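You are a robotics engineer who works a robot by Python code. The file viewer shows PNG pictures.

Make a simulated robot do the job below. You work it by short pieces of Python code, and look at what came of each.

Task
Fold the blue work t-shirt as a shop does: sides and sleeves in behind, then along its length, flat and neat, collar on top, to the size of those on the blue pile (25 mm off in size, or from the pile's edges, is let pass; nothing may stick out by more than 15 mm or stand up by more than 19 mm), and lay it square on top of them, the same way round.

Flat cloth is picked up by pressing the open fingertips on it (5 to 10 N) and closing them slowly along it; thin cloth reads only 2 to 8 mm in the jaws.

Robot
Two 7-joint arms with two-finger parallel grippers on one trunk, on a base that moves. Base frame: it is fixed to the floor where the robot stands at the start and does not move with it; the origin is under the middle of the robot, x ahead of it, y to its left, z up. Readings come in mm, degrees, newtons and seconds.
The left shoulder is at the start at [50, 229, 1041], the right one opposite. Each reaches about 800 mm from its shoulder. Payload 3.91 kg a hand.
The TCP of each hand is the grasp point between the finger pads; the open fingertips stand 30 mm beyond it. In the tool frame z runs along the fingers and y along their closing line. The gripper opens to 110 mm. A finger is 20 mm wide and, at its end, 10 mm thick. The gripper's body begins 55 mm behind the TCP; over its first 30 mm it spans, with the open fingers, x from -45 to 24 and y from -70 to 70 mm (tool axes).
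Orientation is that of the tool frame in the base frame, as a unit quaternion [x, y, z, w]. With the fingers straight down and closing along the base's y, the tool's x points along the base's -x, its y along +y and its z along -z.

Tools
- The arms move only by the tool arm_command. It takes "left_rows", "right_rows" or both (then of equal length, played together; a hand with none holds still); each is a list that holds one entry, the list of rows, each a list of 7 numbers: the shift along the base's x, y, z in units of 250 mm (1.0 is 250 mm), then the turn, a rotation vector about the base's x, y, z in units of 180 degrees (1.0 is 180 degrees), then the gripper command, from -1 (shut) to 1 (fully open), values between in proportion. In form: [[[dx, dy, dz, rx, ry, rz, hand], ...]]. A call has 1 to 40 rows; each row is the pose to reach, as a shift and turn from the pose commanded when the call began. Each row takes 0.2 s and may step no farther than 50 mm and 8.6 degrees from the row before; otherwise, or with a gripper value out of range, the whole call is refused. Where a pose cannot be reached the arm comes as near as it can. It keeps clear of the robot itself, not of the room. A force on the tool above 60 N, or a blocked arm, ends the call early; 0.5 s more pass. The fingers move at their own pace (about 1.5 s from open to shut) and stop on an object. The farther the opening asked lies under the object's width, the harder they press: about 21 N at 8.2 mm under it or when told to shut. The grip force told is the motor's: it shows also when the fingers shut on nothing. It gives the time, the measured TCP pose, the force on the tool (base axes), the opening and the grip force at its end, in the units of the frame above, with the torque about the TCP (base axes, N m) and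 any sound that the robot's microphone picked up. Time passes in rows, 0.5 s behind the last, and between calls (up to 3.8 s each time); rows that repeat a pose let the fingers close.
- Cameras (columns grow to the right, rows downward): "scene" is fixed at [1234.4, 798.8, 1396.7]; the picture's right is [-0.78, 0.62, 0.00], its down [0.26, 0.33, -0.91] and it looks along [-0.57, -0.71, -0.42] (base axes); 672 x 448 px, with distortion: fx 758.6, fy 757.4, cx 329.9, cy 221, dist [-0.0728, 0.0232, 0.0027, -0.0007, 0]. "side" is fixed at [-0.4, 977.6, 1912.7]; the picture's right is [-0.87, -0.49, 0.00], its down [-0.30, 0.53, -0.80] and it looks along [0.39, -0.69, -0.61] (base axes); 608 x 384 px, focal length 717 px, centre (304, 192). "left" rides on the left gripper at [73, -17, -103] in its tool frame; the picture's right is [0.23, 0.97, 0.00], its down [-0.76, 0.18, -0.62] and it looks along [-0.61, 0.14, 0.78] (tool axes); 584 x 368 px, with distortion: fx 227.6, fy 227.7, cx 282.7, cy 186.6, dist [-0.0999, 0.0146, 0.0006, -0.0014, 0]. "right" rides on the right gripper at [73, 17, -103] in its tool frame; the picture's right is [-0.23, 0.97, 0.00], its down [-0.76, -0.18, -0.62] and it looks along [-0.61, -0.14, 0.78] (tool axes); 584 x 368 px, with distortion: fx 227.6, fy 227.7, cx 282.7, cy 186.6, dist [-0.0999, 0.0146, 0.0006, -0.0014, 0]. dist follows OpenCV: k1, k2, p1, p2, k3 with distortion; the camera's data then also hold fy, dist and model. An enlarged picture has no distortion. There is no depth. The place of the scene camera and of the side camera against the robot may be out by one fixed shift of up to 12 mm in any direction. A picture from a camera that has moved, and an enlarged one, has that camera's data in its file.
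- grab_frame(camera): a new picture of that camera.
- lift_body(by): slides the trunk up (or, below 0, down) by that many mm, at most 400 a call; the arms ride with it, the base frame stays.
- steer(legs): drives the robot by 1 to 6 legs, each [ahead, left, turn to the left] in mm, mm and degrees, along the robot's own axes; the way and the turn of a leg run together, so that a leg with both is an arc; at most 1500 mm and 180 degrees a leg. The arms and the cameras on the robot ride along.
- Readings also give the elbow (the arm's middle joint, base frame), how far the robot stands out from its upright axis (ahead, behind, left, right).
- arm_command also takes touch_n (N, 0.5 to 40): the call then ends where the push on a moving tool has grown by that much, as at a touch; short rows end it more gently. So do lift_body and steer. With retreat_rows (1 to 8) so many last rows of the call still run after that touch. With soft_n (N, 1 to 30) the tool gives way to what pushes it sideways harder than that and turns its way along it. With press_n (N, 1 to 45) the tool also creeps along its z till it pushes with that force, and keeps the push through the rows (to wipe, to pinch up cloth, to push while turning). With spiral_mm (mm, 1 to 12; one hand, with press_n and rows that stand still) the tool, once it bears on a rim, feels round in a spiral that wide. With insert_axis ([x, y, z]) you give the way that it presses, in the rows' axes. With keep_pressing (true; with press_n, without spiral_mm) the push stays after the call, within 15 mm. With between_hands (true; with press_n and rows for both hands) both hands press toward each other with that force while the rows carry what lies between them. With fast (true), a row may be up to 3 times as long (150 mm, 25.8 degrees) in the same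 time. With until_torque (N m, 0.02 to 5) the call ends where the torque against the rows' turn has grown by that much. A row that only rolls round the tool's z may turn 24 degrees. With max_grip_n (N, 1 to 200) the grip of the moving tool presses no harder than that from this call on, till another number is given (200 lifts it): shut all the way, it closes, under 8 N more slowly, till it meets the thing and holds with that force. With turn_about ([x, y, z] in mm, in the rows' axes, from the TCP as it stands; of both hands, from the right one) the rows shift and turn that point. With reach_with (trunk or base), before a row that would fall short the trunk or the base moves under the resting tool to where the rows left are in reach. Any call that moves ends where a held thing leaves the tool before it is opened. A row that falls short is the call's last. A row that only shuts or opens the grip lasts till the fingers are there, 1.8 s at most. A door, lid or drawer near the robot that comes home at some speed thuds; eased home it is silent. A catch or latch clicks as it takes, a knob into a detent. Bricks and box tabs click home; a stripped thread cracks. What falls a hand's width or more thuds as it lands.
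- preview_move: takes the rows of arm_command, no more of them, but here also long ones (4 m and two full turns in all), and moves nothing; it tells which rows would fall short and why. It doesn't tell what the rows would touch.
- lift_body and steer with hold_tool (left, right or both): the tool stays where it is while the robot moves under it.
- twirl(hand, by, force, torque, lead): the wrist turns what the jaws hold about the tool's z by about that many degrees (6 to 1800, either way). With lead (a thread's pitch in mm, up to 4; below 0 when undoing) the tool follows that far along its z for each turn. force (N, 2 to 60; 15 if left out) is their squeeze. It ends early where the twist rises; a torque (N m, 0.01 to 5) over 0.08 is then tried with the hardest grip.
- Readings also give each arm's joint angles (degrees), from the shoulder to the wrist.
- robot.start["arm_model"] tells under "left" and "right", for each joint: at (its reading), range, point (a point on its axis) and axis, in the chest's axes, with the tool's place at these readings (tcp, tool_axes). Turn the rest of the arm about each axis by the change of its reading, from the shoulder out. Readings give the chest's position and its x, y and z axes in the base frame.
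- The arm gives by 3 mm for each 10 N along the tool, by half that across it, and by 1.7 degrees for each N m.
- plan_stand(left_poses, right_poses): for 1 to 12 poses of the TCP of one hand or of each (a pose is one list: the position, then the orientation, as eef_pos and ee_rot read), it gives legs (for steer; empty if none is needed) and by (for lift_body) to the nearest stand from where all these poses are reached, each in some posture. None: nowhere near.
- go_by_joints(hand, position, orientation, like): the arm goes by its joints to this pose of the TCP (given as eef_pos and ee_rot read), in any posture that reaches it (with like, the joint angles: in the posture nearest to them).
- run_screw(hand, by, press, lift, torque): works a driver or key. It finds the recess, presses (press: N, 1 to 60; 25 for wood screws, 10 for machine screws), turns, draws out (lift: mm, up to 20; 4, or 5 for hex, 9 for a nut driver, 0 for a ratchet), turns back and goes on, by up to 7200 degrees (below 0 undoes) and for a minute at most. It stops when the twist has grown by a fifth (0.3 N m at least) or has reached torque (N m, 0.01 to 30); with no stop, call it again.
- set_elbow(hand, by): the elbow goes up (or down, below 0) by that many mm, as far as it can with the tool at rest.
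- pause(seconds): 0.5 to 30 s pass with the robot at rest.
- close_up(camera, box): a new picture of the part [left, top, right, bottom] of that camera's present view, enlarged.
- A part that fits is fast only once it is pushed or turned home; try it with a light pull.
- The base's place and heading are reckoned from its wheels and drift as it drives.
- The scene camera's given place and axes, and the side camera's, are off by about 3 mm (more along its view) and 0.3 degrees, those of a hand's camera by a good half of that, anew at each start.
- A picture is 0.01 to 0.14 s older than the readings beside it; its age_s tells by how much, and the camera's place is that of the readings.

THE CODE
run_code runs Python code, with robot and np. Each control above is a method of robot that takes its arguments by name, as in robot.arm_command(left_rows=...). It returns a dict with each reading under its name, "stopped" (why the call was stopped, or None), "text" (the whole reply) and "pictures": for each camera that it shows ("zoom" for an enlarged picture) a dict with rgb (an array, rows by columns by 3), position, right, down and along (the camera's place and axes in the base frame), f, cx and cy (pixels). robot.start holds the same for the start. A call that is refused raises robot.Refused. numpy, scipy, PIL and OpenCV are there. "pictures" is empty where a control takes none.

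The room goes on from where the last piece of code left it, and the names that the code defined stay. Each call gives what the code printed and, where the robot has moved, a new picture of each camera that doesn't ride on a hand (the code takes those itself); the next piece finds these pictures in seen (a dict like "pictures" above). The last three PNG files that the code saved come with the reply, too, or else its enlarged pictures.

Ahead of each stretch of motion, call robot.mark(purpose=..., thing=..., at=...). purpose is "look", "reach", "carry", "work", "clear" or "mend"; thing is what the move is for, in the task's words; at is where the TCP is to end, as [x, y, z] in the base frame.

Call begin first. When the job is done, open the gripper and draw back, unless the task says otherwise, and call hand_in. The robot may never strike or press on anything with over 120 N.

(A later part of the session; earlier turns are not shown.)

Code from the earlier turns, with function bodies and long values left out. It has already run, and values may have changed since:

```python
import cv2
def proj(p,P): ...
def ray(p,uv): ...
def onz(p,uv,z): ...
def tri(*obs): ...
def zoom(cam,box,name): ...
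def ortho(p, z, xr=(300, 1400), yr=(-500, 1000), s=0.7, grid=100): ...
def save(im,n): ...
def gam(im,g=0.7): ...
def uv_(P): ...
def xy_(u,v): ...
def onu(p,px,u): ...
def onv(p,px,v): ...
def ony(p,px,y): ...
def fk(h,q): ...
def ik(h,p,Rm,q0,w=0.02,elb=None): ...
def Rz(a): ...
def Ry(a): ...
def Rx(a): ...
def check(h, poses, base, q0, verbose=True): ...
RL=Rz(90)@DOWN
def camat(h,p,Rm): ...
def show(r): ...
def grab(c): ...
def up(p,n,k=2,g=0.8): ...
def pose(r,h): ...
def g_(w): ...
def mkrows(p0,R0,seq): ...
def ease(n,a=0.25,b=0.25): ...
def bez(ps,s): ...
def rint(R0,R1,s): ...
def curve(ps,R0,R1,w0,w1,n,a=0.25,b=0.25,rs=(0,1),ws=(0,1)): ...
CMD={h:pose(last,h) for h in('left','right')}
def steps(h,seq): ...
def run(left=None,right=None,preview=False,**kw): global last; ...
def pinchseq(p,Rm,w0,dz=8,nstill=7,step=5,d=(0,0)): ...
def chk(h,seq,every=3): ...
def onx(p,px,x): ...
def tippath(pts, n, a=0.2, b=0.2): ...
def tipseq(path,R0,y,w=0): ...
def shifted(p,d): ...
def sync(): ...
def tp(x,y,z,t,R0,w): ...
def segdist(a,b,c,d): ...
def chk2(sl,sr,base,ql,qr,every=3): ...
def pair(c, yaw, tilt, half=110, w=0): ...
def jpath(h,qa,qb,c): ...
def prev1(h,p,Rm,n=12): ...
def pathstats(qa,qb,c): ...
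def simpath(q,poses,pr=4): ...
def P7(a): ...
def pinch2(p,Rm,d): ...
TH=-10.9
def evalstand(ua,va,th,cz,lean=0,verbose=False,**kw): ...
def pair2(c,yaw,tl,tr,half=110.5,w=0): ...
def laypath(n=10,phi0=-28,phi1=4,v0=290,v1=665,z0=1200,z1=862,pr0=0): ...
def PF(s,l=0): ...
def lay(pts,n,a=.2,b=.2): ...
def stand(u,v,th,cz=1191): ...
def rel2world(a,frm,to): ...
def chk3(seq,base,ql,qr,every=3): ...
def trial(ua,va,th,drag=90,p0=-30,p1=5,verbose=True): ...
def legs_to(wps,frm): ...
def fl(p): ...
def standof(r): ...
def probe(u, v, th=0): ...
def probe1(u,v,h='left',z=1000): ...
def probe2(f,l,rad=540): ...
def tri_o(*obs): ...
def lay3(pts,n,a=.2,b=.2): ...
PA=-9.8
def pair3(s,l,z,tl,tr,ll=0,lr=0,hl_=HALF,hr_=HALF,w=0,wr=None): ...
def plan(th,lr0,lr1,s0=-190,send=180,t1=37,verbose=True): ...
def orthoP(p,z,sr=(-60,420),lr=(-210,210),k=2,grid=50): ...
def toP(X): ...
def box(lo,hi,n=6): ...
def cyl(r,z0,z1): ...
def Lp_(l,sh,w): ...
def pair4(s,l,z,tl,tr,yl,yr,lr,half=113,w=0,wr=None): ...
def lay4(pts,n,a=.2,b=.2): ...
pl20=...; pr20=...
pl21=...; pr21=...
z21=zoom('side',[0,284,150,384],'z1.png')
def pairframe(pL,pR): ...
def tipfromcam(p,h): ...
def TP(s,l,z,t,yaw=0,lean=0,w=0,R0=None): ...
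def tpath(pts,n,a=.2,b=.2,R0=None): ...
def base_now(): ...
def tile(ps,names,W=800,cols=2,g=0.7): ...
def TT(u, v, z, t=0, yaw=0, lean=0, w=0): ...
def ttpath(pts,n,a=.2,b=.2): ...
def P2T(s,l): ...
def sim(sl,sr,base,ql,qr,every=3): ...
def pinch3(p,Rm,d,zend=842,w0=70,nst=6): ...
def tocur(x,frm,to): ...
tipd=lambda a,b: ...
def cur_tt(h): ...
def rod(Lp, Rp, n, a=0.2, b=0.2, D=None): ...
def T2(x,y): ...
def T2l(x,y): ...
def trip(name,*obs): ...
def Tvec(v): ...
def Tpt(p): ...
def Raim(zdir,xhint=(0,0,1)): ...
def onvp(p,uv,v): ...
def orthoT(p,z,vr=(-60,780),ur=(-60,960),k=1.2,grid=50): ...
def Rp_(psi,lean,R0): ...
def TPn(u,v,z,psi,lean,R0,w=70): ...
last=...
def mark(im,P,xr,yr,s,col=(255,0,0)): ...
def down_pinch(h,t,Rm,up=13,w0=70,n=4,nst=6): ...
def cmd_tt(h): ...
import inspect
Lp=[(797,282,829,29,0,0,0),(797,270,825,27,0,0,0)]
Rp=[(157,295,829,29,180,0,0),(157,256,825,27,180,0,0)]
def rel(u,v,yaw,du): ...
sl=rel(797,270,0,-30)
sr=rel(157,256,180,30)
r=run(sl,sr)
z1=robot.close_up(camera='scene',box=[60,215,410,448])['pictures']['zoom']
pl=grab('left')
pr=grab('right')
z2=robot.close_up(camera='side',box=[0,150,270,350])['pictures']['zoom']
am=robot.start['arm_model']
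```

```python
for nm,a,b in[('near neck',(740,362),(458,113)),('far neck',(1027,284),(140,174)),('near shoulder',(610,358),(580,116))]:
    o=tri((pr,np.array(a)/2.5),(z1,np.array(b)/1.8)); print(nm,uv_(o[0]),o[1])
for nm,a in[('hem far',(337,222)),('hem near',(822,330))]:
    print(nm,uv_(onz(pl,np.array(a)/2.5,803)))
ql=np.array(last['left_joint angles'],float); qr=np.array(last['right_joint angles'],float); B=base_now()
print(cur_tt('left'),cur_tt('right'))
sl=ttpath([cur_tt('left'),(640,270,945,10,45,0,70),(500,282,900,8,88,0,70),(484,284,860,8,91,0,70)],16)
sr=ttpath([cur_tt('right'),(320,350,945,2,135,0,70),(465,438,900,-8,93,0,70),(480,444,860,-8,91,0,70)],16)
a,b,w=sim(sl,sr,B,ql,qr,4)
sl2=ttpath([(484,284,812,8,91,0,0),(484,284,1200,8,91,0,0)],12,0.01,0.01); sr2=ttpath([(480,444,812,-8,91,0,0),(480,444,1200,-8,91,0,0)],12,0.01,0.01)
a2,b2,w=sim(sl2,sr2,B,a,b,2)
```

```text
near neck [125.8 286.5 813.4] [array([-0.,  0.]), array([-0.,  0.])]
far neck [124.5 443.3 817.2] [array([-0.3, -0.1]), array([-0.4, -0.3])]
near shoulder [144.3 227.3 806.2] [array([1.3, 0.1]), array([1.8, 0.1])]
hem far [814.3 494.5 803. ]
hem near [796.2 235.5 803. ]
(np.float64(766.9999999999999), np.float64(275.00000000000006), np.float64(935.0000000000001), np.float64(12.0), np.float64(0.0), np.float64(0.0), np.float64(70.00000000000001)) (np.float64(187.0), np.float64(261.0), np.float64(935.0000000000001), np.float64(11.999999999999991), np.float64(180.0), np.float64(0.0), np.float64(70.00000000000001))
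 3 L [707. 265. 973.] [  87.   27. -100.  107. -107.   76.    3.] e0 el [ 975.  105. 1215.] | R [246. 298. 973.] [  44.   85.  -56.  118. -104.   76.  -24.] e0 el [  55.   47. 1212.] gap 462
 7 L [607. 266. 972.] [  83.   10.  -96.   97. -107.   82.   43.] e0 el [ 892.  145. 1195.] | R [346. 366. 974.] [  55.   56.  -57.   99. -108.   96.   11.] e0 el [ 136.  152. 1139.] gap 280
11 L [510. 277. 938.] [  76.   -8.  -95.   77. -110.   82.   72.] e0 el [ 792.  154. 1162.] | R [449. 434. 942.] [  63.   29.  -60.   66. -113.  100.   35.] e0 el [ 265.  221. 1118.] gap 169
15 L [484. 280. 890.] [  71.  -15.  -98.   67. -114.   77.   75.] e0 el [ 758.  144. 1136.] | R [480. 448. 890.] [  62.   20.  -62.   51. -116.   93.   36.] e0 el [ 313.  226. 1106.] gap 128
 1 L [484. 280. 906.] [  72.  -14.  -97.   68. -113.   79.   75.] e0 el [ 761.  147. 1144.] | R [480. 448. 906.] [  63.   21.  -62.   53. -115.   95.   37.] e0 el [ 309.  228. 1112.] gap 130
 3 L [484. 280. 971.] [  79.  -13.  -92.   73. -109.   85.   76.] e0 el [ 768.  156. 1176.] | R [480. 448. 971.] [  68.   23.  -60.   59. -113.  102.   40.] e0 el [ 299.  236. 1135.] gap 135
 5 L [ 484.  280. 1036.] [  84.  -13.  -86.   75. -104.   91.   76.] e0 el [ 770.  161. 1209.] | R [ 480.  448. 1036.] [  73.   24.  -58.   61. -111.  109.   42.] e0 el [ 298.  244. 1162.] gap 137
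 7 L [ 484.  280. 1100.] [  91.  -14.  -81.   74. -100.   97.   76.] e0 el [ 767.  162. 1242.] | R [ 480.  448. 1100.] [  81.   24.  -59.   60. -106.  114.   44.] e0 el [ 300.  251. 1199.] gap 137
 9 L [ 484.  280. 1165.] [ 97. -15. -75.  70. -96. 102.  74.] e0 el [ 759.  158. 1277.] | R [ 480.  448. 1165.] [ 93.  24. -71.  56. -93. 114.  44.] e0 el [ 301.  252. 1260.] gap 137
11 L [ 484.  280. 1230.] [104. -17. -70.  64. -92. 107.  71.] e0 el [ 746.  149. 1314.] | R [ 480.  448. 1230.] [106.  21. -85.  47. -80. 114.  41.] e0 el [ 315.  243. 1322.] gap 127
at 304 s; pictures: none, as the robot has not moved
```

```python
import linecache
ks=[k for k in linecache.cache if not k.startswith('/')]
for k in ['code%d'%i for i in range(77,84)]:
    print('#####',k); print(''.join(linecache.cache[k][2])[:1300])
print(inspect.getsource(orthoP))
save(tile([pl21,pr21,pl20,pr20],['l21','r21','l20','r20'],W=800,g=0.6),'a.png')
```

```text
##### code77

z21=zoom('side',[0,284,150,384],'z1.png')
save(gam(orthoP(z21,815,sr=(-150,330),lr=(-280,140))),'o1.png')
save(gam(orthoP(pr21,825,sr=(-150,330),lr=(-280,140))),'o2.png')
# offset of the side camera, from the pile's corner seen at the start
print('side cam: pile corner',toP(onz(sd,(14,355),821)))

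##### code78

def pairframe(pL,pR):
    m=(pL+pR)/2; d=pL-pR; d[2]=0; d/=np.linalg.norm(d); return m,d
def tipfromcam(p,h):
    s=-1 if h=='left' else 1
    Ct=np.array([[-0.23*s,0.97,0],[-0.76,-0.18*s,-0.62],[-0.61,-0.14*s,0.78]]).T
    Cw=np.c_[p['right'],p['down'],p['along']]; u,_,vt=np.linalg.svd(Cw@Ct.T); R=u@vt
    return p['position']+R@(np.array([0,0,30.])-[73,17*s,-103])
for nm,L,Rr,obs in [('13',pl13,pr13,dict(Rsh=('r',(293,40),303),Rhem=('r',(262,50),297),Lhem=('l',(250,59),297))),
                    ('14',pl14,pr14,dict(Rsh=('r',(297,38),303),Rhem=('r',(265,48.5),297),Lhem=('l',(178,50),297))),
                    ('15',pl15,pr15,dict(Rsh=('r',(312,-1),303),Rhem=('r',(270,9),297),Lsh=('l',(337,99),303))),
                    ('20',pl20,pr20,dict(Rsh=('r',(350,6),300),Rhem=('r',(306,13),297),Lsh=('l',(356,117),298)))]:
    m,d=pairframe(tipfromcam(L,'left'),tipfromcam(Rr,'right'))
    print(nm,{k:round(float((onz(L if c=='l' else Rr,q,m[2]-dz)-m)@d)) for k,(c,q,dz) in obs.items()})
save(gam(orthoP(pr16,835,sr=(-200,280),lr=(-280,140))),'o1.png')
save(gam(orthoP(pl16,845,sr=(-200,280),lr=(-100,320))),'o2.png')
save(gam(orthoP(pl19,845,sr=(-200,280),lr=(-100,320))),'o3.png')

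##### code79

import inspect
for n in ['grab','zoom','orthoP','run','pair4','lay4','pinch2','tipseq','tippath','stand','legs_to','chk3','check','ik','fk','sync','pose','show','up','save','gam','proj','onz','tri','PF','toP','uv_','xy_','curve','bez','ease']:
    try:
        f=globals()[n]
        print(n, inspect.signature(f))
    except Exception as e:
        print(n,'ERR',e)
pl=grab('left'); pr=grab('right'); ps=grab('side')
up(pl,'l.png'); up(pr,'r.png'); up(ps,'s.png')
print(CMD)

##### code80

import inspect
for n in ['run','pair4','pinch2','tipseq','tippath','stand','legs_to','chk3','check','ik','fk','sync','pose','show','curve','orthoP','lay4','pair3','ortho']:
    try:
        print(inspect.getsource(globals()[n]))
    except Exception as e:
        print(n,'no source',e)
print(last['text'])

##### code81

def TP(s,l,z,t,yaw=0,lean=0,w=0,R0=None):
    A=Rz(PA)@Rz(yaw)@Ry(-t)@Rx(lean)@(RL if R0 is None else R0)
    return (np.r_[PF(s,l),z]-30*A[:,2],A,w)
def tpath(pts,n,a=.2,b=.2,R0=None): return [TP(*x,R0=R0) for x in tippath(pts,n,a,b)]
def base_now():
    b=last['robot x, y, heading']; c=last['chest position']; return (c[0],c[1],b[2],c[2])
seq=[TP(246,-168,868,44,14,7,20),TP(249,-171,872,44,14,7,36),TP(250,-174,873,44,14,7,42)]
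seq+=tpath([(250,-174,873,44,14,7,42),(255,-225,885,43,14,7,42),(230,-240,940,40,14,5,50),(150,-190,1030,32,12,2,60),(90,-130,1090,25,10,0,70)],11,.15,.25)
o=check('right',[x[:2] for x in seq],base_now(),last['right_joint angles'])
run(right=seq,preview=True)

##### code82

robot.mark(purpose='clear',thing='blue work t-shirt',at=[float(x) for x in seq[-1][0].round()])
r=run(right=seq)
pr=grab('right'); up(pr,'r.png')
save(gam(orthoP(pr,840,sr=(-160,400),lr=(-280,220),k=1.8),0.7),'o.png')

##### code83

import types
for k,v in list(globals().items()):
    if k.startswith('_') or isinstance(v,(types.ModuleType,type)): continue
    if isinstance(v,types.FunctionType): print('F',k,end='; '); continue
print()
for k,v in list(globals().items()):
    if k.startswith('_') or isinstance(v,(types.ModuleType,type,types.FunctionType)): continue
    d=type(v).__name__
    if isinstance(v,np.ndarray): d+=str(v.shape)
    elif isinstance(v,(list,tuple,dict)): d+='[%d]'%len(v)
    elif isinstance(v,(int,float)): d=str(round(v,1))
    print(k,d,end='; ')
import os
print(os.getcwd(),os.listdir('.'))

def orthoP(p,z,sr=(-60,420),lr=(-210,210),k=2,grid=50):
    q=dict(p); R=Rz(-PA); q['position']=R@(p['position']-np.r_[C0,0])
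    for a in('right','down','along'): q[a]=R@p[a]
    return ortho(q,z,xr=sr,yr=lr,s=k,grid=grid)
at 304 s; pictures: a.png
```

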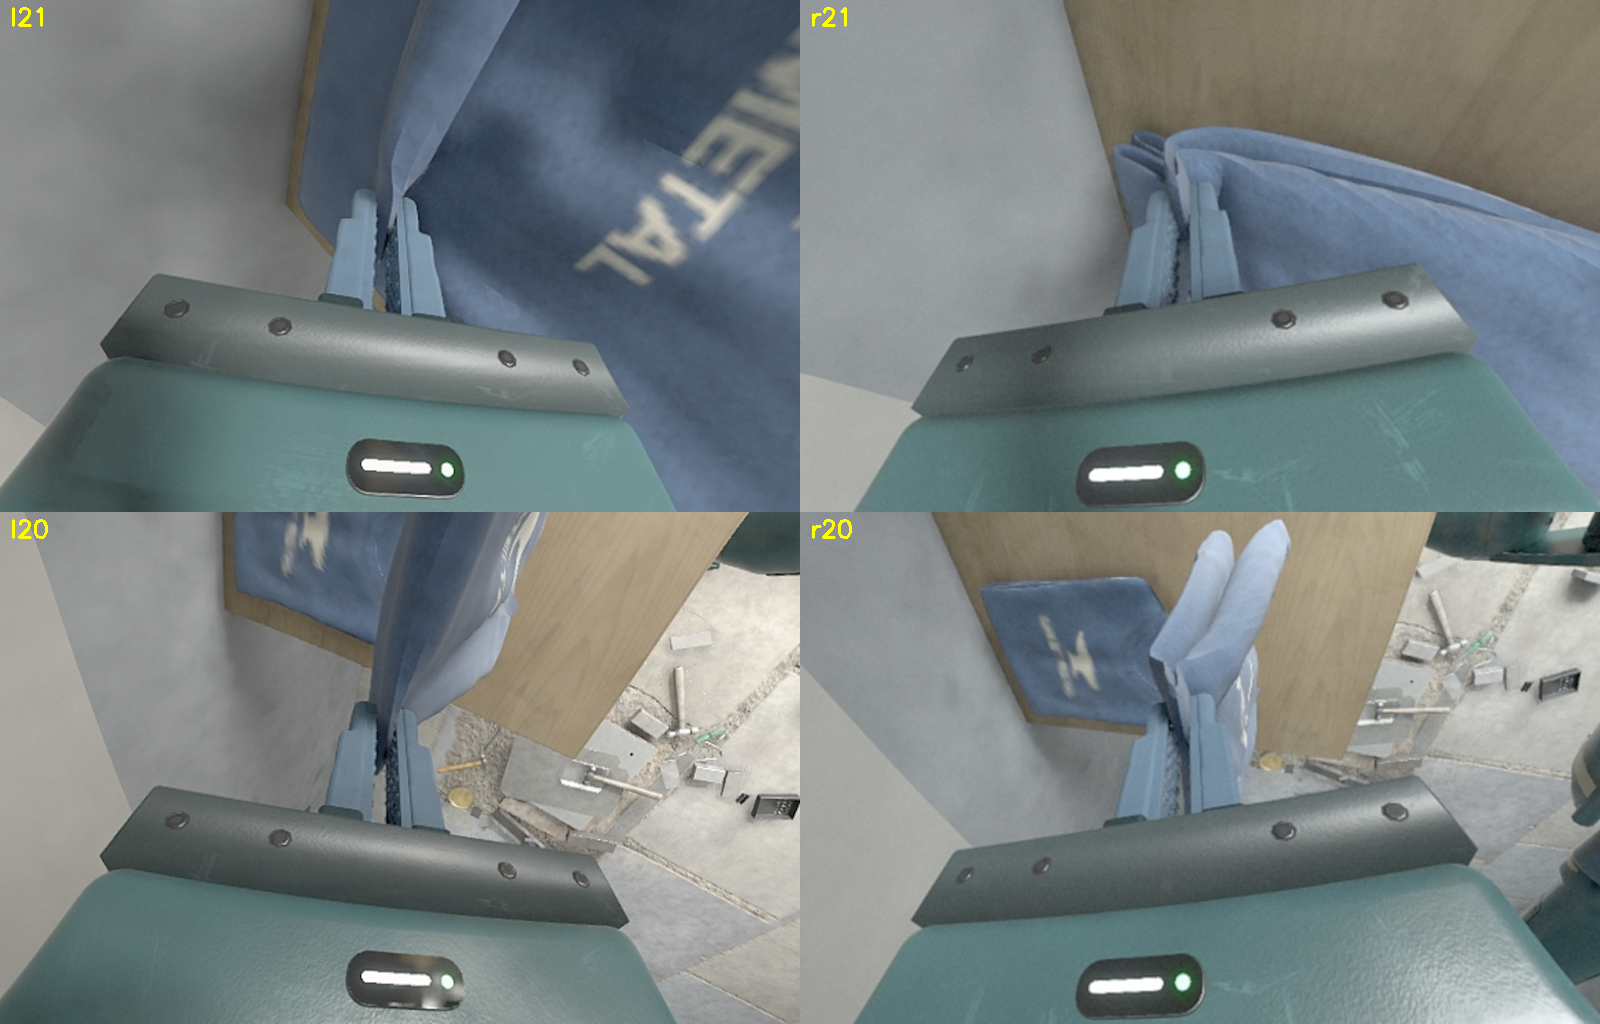

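```python
save(gam(orthoP(z21,812,sr=(-150,330),lr=(-280,140),k=1.5)),'a.png')
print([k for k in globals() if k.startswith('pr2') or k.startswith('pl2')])
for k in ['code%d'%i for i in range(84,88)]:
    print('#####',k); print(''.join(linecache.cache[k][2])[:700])
def reach(h,pz,B,q0):
    Rb=Rz(B[2]); c=np.array([B[0],B[1],B[3]])
    q,ep,er,pts=ik(h,Rb.T@(pz[0]-c),Rb.T@pz[1],np.array(q0,float))
    return q,ep+er,np.linalg.norm(pts[5]-pts[1]),pts
def wd(h,pz,B):
    # wrist distance from shoulder, approx
    Rb=Rz(B[2]); c=np.array([B[0],B[1],B[3]]); sh=c+Rb@np.array([50,229 if h=='left' else -229,0])
    return np.linalg.norm(pz[0]-190*pz[1][:,2]-sh)
B0=stand(675,-144,14.5,1073)
a,b=pair4(243,-54,864,46,44,6,14,7); print('ref',wd('left',a,B0),wd('right',b,B0))
print(last['text'][:2500])
```

```text
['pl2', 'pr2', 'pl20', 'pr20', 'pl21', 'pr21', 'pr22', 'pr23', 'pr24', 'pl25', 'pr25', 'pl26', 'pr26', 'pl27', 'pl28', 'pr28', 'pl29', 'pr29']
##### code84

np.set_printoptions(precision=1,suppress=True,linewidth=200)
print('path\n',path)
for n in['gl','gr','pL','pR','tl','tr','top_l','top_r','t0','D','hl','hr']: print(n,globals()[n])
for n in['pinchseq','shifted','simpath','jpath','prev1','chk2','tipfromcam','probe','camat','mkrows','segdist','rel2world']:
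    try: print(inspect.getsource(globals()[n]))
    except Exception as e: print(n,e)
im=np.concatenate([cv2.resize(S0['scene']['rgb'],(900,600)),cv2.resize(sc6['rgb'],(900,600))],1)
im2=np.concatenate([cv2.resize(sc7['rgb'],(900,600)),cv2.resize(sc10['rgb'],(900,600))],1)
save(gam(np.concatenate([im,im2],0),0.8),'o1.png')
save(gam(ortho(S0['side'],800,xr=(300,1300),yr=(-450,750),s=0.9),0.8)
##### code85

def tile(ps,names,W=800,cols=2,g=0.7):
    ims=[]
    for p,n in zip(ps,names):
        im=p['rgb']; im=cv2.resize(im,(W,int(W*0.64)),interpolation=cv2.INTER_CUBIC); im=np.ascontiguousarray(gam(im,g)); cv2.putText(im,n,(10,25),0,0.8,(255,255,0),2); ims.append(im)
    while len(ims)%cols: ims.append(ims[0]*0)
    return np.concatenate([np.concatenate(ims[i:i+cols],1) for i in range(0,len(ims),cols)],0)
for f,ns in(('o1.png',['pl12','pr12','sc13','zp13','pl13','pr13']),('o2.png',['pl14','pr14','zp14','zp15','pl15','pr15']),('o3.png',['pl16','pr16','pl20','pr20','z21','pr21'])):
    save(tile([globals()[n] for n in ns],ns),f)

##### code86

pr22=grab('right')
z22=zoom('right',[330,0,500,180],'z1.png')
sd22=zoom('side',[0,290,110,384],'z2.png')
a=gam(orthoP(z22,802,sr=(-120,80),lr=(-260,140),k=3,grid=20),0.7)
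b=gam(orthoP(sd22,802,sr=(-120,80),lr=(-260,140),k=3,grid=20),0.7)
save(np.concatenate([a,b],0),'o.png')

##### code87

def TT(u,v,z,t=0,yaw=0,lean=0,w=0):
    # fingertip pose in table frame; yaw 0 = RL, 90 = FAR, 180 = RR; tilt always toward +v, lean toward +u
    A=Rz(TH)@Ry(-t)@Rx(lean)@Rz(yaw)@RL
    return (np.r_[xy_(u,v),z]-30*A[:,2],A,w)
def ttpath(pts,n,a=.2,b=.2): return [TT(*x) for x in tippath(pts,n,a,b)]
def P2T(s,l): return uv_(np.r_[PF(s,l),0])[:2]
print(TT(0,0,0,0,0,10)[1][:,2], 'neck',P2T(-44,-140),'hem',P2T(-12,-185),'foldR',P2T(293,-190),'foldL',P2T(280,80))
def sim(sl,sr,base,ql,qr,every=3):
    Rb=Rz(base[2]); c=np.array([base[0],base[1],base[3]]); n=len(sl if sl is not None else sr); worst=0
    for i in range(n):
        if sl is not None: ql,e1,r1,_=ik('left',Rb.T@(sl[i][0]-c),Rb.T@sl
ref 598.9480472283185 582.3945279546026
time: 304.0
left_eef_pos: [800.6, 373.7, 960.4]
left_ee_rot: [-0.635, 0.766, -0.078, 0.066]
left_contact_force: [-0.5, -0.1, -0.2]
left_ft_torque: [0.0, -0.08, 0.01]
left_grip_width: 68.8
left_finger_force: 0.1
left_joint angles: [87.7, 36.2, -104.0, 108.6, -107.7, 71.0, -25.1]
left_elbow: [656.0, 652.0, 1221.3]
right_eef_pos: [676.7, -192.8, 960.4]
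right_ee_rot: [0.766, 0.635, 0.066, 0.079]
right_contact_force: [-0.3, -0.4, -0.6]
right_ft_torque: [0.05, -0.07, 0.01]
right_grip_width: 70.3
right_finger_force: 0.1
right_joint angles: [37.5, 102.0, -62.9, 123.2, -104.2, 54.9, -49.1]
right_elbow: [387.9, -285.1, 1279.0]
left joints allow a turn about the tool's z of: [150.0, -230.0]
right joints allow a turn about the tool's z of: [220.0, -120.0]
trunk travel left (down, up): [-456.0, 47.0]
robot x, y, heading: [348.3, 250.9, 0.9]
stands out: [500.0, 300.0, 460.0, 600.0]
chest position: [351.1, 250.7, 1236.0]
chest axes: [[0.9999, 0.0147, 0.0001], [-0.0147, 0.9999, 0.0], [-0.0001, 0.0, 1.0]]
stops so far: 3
at 304 s; pictures: a.png
```

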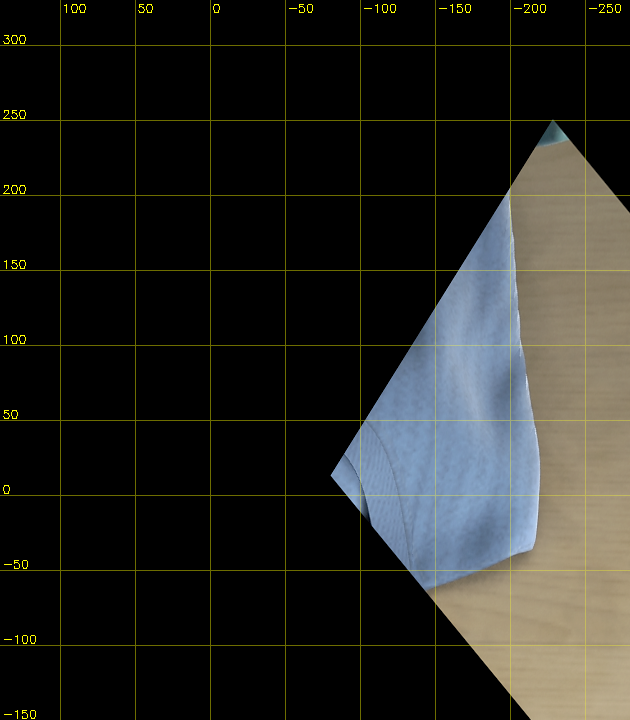

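```python
def pair5(s,l,z,tl,tr,yl,yr,ll,lr,hl=70,hr=90,w=0,wr=None,yaw=0):
    R=Rz(PA+yaw); c=np.r_[PF(s,l),z]; d=R[:,1]
    A=R@Rz(yl)@Ry(-tl)@Rx(ll)@RL; B=R@Rz(yr)@Ry(-tr)@Rx(lr)@RL
    return (c+hl*d-30*A[:,2],A,w),(c-hr*d-30*B[:,2],B,w if wr is None else wr)
for cz in(1040,1073):
  for th in(12,15,18,21,24):
    for s in(235,245,255):
        l0=-(303-s)*70/130
        B0=stand(675,-144,th,cz); a,b=pair5(s,l0,864,46,45,4,14,0,13)
        print(cz,th,s,round(l0),'wd %.0f %.0f'%(wd('left',a,B0),wd('right',b,B0)),end=' | ')
    print()
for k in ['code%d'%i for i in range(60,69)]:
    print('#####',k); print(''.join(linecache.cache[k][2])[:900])
```

```text
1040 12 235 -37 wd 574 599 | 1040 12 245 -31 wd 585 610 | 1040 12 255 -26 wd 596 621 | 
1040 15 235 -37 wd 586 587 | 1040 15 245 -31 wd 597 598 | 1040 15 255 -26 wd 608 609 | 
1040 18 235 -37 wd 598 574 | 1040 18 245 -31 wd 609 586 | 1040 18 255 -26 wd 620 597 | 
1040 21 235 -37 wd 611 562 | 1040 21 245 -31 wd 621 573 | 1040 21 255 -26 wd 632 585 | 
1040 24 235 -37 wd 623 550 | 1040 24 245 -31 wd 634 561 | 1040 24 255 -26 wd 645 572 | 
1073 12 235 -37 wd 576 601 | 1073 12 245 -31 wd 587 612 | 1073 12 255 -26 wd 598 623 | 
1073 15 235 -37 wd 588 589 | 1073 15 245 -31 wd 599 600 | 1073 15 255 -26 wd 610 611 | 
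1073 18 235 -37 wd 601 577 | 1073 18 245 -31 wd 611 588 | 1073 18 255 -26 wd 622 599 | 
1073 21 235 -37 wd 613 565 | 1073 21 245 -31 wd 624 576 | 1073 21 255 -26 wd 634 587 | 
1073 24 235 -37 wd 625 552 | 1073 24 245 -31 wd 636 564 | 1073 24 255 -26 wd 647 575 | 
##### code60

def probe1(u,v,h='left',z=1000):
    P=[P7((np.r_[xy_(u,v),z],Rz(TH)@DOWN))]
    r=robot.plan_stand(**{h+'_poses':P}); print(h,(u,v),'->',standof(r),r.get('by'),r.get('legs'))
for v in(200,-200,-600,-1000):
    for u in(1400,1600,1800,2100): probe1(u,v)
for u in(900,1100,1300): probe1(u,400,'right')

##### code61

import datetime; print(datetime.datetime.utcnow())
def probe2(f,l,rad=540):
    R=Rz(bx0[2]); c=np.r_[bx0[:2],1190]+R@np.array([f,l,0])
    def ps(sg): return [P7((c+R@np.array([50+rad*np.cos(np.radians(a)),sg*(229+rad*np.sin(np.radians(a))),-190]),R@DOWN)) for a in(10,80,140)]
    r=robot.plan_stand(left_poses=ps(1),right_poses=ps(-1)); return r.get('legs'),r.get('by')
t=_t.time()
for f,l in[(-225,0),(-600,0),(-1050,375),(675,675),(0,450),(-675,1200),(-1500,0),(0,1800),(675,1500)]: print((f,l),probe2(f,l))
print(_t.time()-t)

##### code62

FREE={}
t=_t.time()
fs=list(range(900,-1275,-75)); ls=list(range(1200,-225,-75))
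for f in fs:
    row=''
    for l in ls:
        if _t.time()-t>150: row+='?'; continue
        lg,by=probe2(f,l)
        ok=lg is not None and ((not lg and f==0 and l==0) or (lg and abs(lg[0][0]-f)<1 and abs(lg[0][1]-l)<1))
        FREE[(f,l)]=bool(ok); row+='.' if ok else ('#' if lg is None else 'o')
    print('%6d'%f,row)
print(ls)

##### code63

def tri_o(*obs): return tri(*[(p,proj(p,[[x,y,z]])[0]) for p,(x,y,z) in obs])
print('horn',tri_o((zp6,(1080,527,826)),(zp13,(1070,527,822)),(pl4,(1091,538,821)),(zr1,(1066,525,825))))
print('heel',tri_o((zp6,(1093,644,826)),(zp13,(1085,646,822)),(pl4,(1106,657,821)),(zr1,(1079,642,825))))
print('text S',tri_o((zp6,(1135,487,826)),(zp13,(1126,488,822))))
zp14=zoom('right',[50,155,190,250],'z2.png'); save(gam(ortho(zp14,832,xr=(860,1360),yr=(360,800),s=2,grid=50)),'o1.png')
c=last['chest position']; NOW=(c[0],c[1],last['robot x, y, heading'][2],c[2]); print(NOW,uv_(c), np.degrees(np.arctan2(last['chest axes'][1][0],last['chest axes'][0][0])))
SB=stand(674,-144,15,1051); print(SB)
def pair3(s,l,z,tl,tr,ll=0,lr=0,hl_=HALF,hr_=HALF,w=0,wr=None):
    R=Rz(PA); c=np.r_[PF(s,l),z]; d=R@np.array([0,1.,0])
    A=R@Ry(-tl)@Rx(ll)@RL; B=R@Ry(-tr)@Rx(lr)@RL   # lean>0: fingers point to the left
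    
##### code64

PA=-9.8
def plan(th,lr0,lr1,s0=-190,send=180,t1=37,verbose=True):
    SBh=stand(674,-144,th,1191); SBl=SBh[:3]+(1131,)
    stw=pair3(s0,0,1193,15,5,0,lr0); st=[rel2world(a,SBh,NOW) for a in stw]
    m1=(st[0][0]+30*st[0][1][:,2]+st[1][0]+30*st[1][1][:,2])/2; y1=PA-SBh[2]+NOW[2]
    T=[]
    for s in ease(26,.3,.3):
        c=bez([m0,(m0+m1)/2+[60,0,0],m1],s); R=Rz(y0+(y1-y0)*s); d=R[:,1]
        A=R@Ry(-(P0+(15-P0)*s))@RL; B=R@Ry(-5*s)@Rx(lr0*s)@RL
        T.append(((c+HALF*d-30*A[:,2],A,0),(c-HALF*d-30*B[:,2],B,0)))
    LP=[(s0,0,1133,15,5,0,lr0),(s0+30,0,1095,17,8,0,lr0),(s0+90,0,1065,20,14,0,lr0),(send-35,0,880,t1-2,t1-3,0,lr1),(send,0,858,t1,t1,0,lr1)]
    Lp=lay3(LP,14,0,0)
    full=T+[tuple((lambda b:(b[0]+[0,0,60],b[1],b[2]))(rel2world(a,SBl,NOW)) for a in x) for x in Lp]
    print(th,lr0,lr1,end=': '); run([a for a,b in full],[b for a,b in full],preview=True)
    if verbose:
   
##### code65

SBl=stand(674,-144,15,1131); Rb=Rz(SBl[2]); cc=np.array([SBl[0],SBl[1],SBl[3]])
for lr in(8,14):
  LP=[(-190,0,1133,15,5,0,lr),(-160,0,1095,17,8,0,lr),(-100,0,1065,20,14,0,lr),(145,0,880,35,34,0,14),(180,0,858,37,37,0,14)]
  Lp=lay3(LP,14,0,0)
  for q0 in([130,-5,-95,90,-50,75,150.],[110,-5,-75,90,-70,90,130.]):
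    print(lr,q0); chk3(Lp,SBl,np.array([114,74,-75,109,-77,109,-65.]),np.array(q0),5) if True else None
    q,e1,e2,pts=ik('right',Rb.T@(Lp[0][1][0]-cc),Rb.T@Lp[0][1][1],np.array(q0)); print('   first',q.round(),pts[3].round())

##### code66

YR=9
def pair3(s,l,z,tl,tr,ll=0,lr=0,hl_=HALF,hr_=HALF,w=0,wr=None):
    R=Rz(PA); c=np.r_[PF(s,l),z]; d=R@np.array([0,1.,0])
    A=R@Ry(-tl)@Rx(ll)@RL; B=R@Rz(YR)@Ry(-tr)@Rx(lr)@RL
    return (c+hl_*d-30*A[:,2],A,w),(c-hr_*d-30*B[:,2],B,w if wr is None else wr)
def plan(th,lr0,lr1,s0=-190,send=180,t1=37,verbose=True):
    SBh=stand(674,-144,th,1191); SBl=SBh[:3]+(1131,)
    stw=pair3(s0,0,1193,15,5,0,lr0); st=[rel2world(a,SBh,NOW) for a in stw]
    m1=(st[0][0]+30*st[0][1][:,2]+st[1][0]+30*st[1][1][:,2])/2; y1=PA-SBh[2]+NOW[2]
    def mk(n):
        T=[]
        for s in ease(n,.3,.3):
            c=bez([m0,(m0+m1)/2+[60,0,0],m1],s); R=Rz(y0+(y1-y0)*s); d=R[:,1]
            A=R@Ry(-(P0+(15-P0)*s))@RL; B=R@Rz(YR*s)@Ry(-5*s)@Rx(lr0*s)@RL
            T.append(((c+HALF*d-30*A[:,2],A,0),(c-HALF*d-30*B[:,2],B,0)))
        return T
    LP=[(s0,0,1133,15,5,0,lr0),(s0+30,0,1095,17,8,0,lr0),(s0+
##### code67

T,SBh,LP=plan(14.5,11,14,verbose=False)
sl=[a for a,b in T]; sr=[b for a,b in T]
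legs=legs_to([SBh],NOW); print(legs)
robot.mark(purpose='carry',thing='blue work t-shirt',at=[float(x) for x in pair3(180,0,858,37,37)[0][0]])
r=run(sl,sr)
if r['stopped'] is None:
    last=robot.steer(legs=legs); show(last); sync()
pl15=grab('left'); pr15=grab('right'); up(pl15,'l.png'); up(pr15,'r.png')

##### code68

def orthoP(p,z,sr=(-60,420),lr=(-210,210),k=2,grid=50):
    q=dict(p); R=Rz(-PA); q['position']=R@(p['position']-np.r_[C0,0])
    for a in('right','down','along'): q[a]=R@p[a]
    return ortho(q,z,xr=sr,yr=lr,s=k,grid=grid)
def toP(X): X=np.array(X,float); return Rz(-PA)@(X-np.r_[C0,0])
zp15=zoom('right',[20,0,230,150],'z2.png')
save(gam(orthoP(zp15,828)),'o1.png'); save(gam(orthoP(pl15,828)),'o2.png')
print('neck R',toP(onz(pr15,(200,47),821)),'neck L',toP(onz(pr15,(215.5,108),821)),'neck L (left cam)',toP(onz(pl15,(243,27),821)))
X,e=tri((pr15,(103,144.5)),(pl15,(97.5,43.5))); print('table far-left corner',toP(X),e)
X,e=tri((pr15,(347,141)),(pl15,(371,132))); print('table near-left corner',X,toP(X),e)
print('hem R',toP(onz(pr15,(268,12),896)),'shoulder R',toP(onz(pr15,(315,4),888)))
at 304 s; pictures: none, as the robot has not moved
```

```python
Bn=base_now(); DZ=55
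Bp=Bn[:3]+(Bn[3]-DZ,)
YW=91.2
PL=(484,294); PR=(480.6,454)
def appr(n):
    sl=ttpath([cur_tt('left'),(640,278,940,10,42,0,70),(510,292,915,8,86,0,70),(PL[0],PL[1]+5,882,8,YW,0,70)],n,.25,.3)
    sr=ttpath([cur_tt('right'),(310,365,945,3,140,0,70),(455,452,915,-7,97,0,70),(PR[0],PR[1]+4,882,-8,YW,0,70)],n,.25,.3)
    return sl,sr
def W5(s,l,z,*a,**k): return pair5(s,l,z,*a,**k)
SF=stand(675,-144,15,Bp[3])
L0=-35
st=[rel2world(a,SF,Bp) for a in pair5(-110,L0,1241,24,14,0,9,-3,9)]
print([uv_(a[0]+30*a[1][:,2]) for a in st])
def gp(c,yaw,tl,tr,yl,yr,ll,lr,hl=70,hr=90):
    R=Rz(yaw); d=R[:,1]
    A=R@Rz(yl)@Ry(-tl)@Rx(ll)@RL; B=R@Rz(yr)@Ry(-tr)@Rx(lr)@RL
    return (c+hl*d-30*A[:,2],A,0),(c-hr*d-30*B[:,2],B,0)
c0=np.r_[xy_(482.5,364),806]
a,b=gp(c0,TH+YW,0,0,0,0,-8,8); a2=TT(*PL,806,8,YW); b2=TT(*PR,806,-8,YW)
print(a[0]-a2[0],b[0]-b2[0],np.abs(a[1]-a2[1]).max(),np.abs(b[1]-b2[1]).max())
tl_=st[0][0]+30*st[0][1][:,2]; tr_=st[1][0]+30*st[1][1][:,2]; c1=tl_+(tr_-tl_)*70/160; y1=PA-SF[2]+Bp[2]
def lift(n):
    pts=[(*c0,TH+YW,0,0,0,0,-8,8),(*c0[:2],950,TH+YW,0,0,0,0,-8,7),(*c0[:2],1140,TH+YW,0,0,0,0,-10,4),(*c0[:2],1175,TH+YW-2,0,0,0,0,-10,4)]
    return [gp(x[:3],*x[3:]) for x in tippath(pts,n,.15,.25)]
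def turn(n):
    out=[]; p0=np.r_[c0[:2],1175]
    for e in ease(n,.3,.3):
        c=bez([p0,(p0+c1)/2+[0,0,20],c1],e); x=np.array([TH+YW-2,0,0,0,0,-10,4.])*(1-e)+e*np.array([y1,24,14,0,9,-3,9])
        out.append(gp(c,*x))
    return out
def layp(n,s=240,l0=L0):
    pts=[(-110,l0,1133,24,14,0,9,-3,9),(-92,l0,1098,25,16,0,9,-3,9),(-35,l0,1068,28,21,1,10,-2,10),(s-35,l0,885,44,42,4,13,0,12),(s,l0,864,46,45,4,14,0,13)]
    return [pair5(*x) for x in tippath(pts,n,.2,.2)]
sl,sr=appr(8)
SFl=SF[:3]+(1073,)
seq=list(zip(sl,sr))
upz=lambda a,dz:(a[0]+[0,0,dz],a[1],a[2])
seq+=[(upz(a,DZ),upz(b,DZ)) for a,b in [gp(c0,TH+YW,0,0,0,0,-8,8)]+lift(8)+turn(10)]
seq+=[tuple(upz(rel2world(x,SFl,Bn),0) for x in ab) for ab in layp(10)]
sim([a for a,b in seq],[b for a,b in seq],Bn,ql,qr,3)
run([a for a,b in seq],[b for a,b in seq],preview=True)
```

```text
[array([ 909.1,  244. , 1241. ]), array([ 749.2,  238.2, 1241. ])]
[-0.6 -3.   0. ] [0.7 3.8 0. ] 0.0029146215167745156 0.0029146215167745156
 2 L [663. 272. 969.] [  85.   19.  -99.  102. -107.   78.   18.] e0 el [ 938.  127. 1206.] | R [284. 343. 975.] [  51.   71.  -57.  107. -106.   86.  -13.] e0 el [  86.  101. 1170.] gap 386
 5 L [510. 288. 945.] [  77.   -9.  -94.   75. -110.   82.   70.] e0 el [ 790.  155. 1166.] | R [447. 453. 948.] [  66.   28.  -61.   61. -113.   99.   30.] e0 el [ 275.  228. 1128.] gap 174
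 8 L [481. 290. 891.] [  71.  -16.  -98.   63. -113.   77.   73.] e0 el [ 750.  144. 1138.] | R [484. 458. 891.] [  64.   18.  -63.   46. -116.   92.   34.] e0 el [ 328.  231. 1113.] gap 115
11 L [ 481.  290. 1030.] [  84.  -14.  -87.   71. -104.   90.   75.] e0 el [ 762.  160. 1207.] | R [ 484.  458. 1030.] [  74.   22.  -59.   58. -111.  107.   41.] e0 el [ 306.  245. 1165.] gap 125
14 L [ 481.  289. 1202.] [102. -17. -73.  65. -95. 104.  71.] e0 el [ 748.  152. 1301.] | R [ 484.  456. 1202.] [ 98.  22. -72.  53. -94. 114.  43.] e0 el [ 309.  250. 1284.] gap 123
17 L [ 495.  286. 1262.] [108. -16. -68.  61. -92. 109.  64.] e0 el [ 749.  144. 1333.] | R [ 486.  453. 1262.] [110.  19. -85.  44. -82. 114.  43.] e0 el [ 325.  238. 1340.] gap 124
20 L [ 647.  256. 1292.] [109.  10. -68.  88. -83. 114.  35.] e0 el [ 890.  128. 1345.] | R [ 557.  397. 1292.] [112.  19. -80.  58. -73. 110.  87.] e0 el [ 322.  233. 1351.] gap 167
23 L [ 829.  237. 1317.] [109.  41. -63. 102. -83. 114. -22.] e0 el [1029.   37. 1323.] | R [ 671.  291. 1318.] [119.  12. -80.  76. -70.  98. 146.] e0 el [ 359.  217. 1387.] gap 167
26 L [ 911.  232. 1323.] [105.  54. -58. 101. -83. 110. -55.] e0 el [1070.  -15. 1297.] | R [ 744.  232. 1325.] [128.  -0. -86.  73. -67.  93. 171.] e0 el [ 419.  180. 1427.] gap 167
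29 L [ 907.  311. 1090.] [  79.   58.  -72.  109. -108.   76.  -53.] e0 el [1080.  -25. 1208.] | R [ 739.  310. 1091.] [ 133.  -10. -135.   89.  -57.   37.  170.] e0 el [ 462.  158. 1432.] gap 168
32 L [901. 440. 986.] [  71.   39.  -78.   80. -125.   55.  -55.] e0 el [1021.   51. 1156.] | R [733. 438. 987.] [ 110.  -11. -146.   68.  -79.   26.  171.] e1 el [ 477.  214. 1323.] gap 168
35 L [895. 555. 894.] [  68.    1.  -67.    8. -110.   26.  -98.] e6 el [ 844.  140. 1129.] | R [722. 551. 895.] [  71.  -16. -128.    8.  -72.   22.  119.] e9 el [ 503.  193. 1130.] gap 173
36 L [893. 557. 891.] [  68.    1.  -67.    8. -110.   23.  -97.] e19 el [ 842.  139. 1126.] | R [717. 555. 891.] [  70.  -15. -126.    8.  -73.   20.  117.] e19 el [ 499.  193. 1125.] gap 176
left max step (np.float64(177.3), np.float64(19.6)); right max step (np.float64(177.3), np.float64(18.2)); left hand would fall short: row 36, 37 (row 36: the arm is stretched; short by 9.0 mm and 0.0 degrees; the last pose is in reach with the trunk moved by -100.0 mm; with reach_with the robot looks for a place from which the rows are in reach)
right hand would fall short: row 36, 37 (row 36: the arm is stretched; short by 14.0 mm and 1.0 degrees; the last pose is in reach with the trunk moved by -100.0 mm; with reach_with the robot looks for a place from which the rows are in reach)
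at 304 s; pictures: scene, side
```

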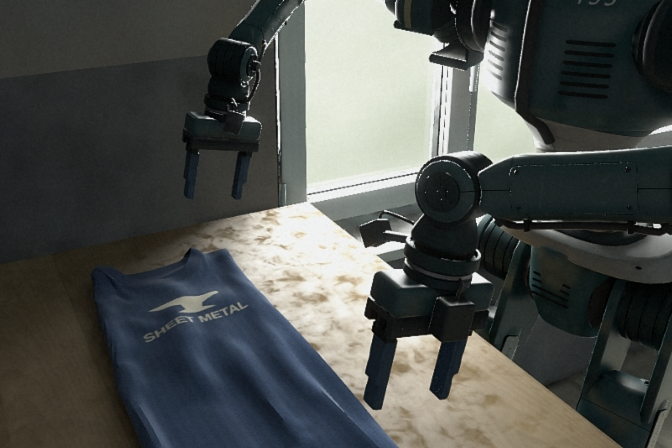

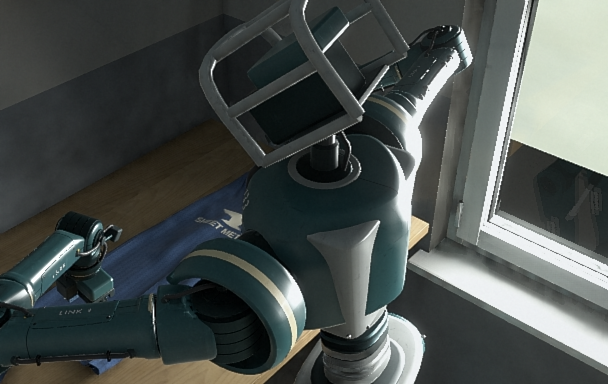

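```python
YW=88.8
sl,sr=appr(8)
seq=list(zip(sl,sr))
seq+=[(upz(a,DZ),upz(b,DZ)) for a,b in [gp(c0,TH+YW,0,0,0,0,-8,8)]+lift(8)+turn(10)]
seq+=[tuple(upz(rel2world(x,SFl,Bn),Bn[3]-1073) for x in ab) for ab in layp(12)]
sim([a for a,b in seq],[b for a,b in seq],Bn,ql,qr,3)
t=robot.preview_move(left_rows=mkrows(*CMD['left'],[a for a,b in seq]),right_rows=mkrows(*CMD['right'],[b for a,b in seq])); print(t['text']); print([k for k in t])
```

```text
2 L [663. 272. 969.] [  85.   19.  -99.  102. -107.   78.   18.] e0 el [ 938.  127. 1206.] | R [284. 343. 975.] [  51.   71.  -57.  107. -106.   86.  -13.] e0 el [  86.  101. 1170.] gap 386
 5 L [510. 288. 945.] [  77.   -9.  -94.   75. -110.   82.   70.] e0 el [ 790.  155. 1166.] | R [447. 453. 948.] [  66.   28.  -61.   61. -113.   99.   29.] e0 el [ 275.  228. 1128.] gap 174
 8 L [484. 290. 891.] [  71.  -15.  -98.   64. -113.   77.   70.] e0 el [ 754.  144. 1139.] | R [481. 458. 891.] [  64.   18.  -62.   46. -116.   92.   36.] e0 el [ 324.  230. 1112.] gap 121
11 L [ 484.  290. 1030.] [  84.  -13.  -87.   72. -104.   90.   72.] e0 el [ 767.  160. 1208.] | R [ 481.  458. 1030.] [  74.   23.  -59.   59. -111.  107.   43.] e0 el [ 302.  245. 1164.] gap 132
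14 L [ 484.  289. 1202.] [102. -16. -73.  66. -95. 103.  69.] e0 el [ 753.  153. 1301.] | R [ 481.  456. 1202.] [ 98.  23. -72.  54. -94. 114.  45.] e0 el [ 306.  250. 1284.] gap 129
17 L [ 498.  286. 1262.] [108. -16. -69.  62. -91. 108.  62.] e0 el [ 754.  144. 1333.] | R [ 482.  453. 1262.] [110.  20. -84.  45. -82. 114.  45.] e0 el [ 321.  238. 1339.] gap 130
20 L [ 649.  257. 1292.] [109.  10. -67.  88. -83. 114.  33.] e0 el [ 892.  128. 1343.] | R [ 555.  395. 1292.] [112.  20. -80.  59. -73. 110.  89.] e0 el [ 319.  233. 1351.] gap 167
23 L [ 829.  237. 1317.] [109.  41. -63. 102. -83. 114. -23.] e0 el [1029.   38. 1323.] | R [ 671.  290. 1318.] [119.  12. -80.  76. -70.  98. 147.] e0 el [ 359.  217. 1387.] gap 167
26 L [ 911.  232. 1323.] [105.  54. -58. 101. -83. 110. -55.] e0 el [1070.  -15. 1297.] | R [ 744.  232. 1325.] [128.  -0. -86.  73. -67.  93. 171.] e0 el [ 419.  180. 1427.] gap 167
29 L [ 909.  288. 1266.] [ 98.  53. -62. 101. -93.  99. -57.] e0 el [1068.   -2. 1272.] | R [ 741.  286. 1268.] [125.   3. -96.  78. -72.  81. 168.] e0 el [ 404.  195. 1413.] gap 168
32 L [ 903.  398. 1186.] [  89.   44.  -69.   89. -109.   81.  -59.] e0 el [1040.   44. 1238.] | R [ 735.  396. 1187.] [ 115.    5. -105.   74.  -87.   65.  161.] e0 el [ 398.  225. 1363.] gap 168
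35 L [ 898.  503. 1096.] [  81.   30.  -73.   66. -120.   60.  -63.] e0 el [ 988.   94. 1199.] | R [ 730.  500. 1096.] [ 102.    2. -112.   59.  -98.   48.  154.] e0 el [ 415.  244. 1293.] gap 168
38 L [ 896.  572. 1048.] [  79.   14.  -72.   35. -118.   45.  -76.] e0 el [ 912.  136. 1185.] | R [ 725.  569. 1048.] [  90.   -4. -110.   35.  -96.   36.  135.] e0 el [ 448.  240. 1231.] gap 170
every row is in reach
['stopped', 'text', 'every row is in reach', 'pictures']
at 304 s; pictures: scene, side
```

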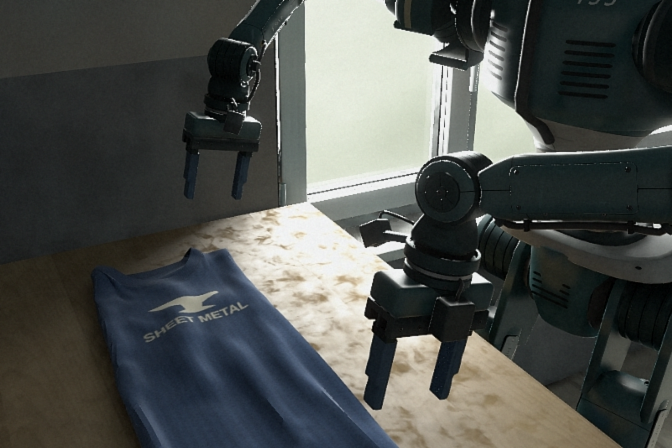

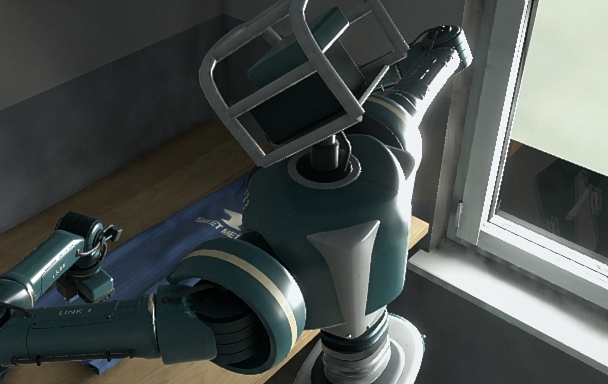

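```python
def appr(n):
    sl=ttpath([cur_tt('left'),(640,276,942,10,42,0,70),(512,286,922,8,84,0,70),(PL[0],PL[1]-4,894,8,YW,0,70)],n,.25,.3)
    sr=ttpath([cur_tt('right'),(310,368,947,3,138,0,70),(455,456,922,-7,95,0,70),(PR[0],PR[1]+4,894,-8,YW,0,70)],n,.25,.3)
    return sl,sr
sl,sr=appr(18)
t=run(sl,sr,preview=True)
if 'every row is in reach' in t:
    robot.mark(purpose='reach',thing='blue work t-shirt, middle of the strip',at=[float(x) for x in TT(*PL,806,8,YW)[0]])
    r=run(sl,sr)
    if r['stopped'] is None:
        last=robot.lift_body(by=-DZ); show(last); sync()
    print(np.round(cur_tt('left'),1),np.round(cur_tt('right'),1))
    pl=grab('left'); pr=grab('right')
    save(tile([pl,pr],['left','right'],W=800,g=0.6),'a.png')
    save(np.concatenate([gam(orthoT(pl,810,vr=(170,560),ur=(150,850),k=1.4),0.6),gam(orthoT(pr,810,vr=(170,560),ur=(150,850),k=1.4),0.6)],0),'b.png')
```

```text
left max step (np.float64(23.9), np.float64(8.5)); right max step (np.float64(31.9), np.float64(7.9)); every row is in reach
left max step (np.float64(23.9), np.float64(8.5)); right max step (np.float64(31.9), np.float64(7.9)); 
time 308.2 | stopped None | left_eef_pos [764.2, 92.8, 919.2] | right_eef_pos [935.7, 55.8, 919.1] | left_contact_force [-0.2, 0.0, -0.1] | right_contact_force [-0.4, -0.8, -0.1] | left_grip_width 68.8 | right_grip_width 70.3 | left_finger_force 0.0 | right_finger_force 0.0 | left_joint angles [74.2, -13.9, -96.2, 68.1, -110.8, 79.6, 71.8] | right_joint angles [64.8, 19.0, -58.7, 49.4, -117.8, 96.3, 36.5] | robot x, y, heading [348.3, 250.9, 0.9] | chest position [351.1, 250.7, 1235.1] | 
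elbows uv [ 762.3  150.5 1152.2] [ 320.5  231.5 1117. ]
  + left joints allow a turn about the tool's z of [240.0, -110.0]
  + right joints allow a turn about the tool's z of [140.0, -210.0]
  + stops so far 3
time 309.5 | stopped None | left_eef_pos [764.3, 92.7, 865.3] | right_eef_pos [935.7, 55.6, 865.6] | left_contact_force [-0.4, -0.1, 0.0] | right_contact_force [-0.5, -0.9, -0.2] | left_grip_width 68.8 | right_grip_width 70.3 | left_finger_force 0.1 | right_finger_force 0.1 | left_joint angles [73.9, -13.9, -95.9, 68.1, -111.3, 79.9, 72.2] | right_joint angles [64.9, 19.0, -59.0, 49.2, -117.6, 96.3, 36.7] | robot x, y, heading [348.3, 250.9, 0.9] | chest position [351.0, 250.7, 1181.4] | 
elbows uv [ 762.1  149.6 1096.9] [ 320.7  232.7 1064.1]
  + stops so far 3
[484.3 289.9 835.6   7.9  89.1  -0.4  70. ] [480.5 457.1 835.9  -7.7  88.9   0.   70. ]
at 309 s; pictures: scene, side, a.png, b.png
```

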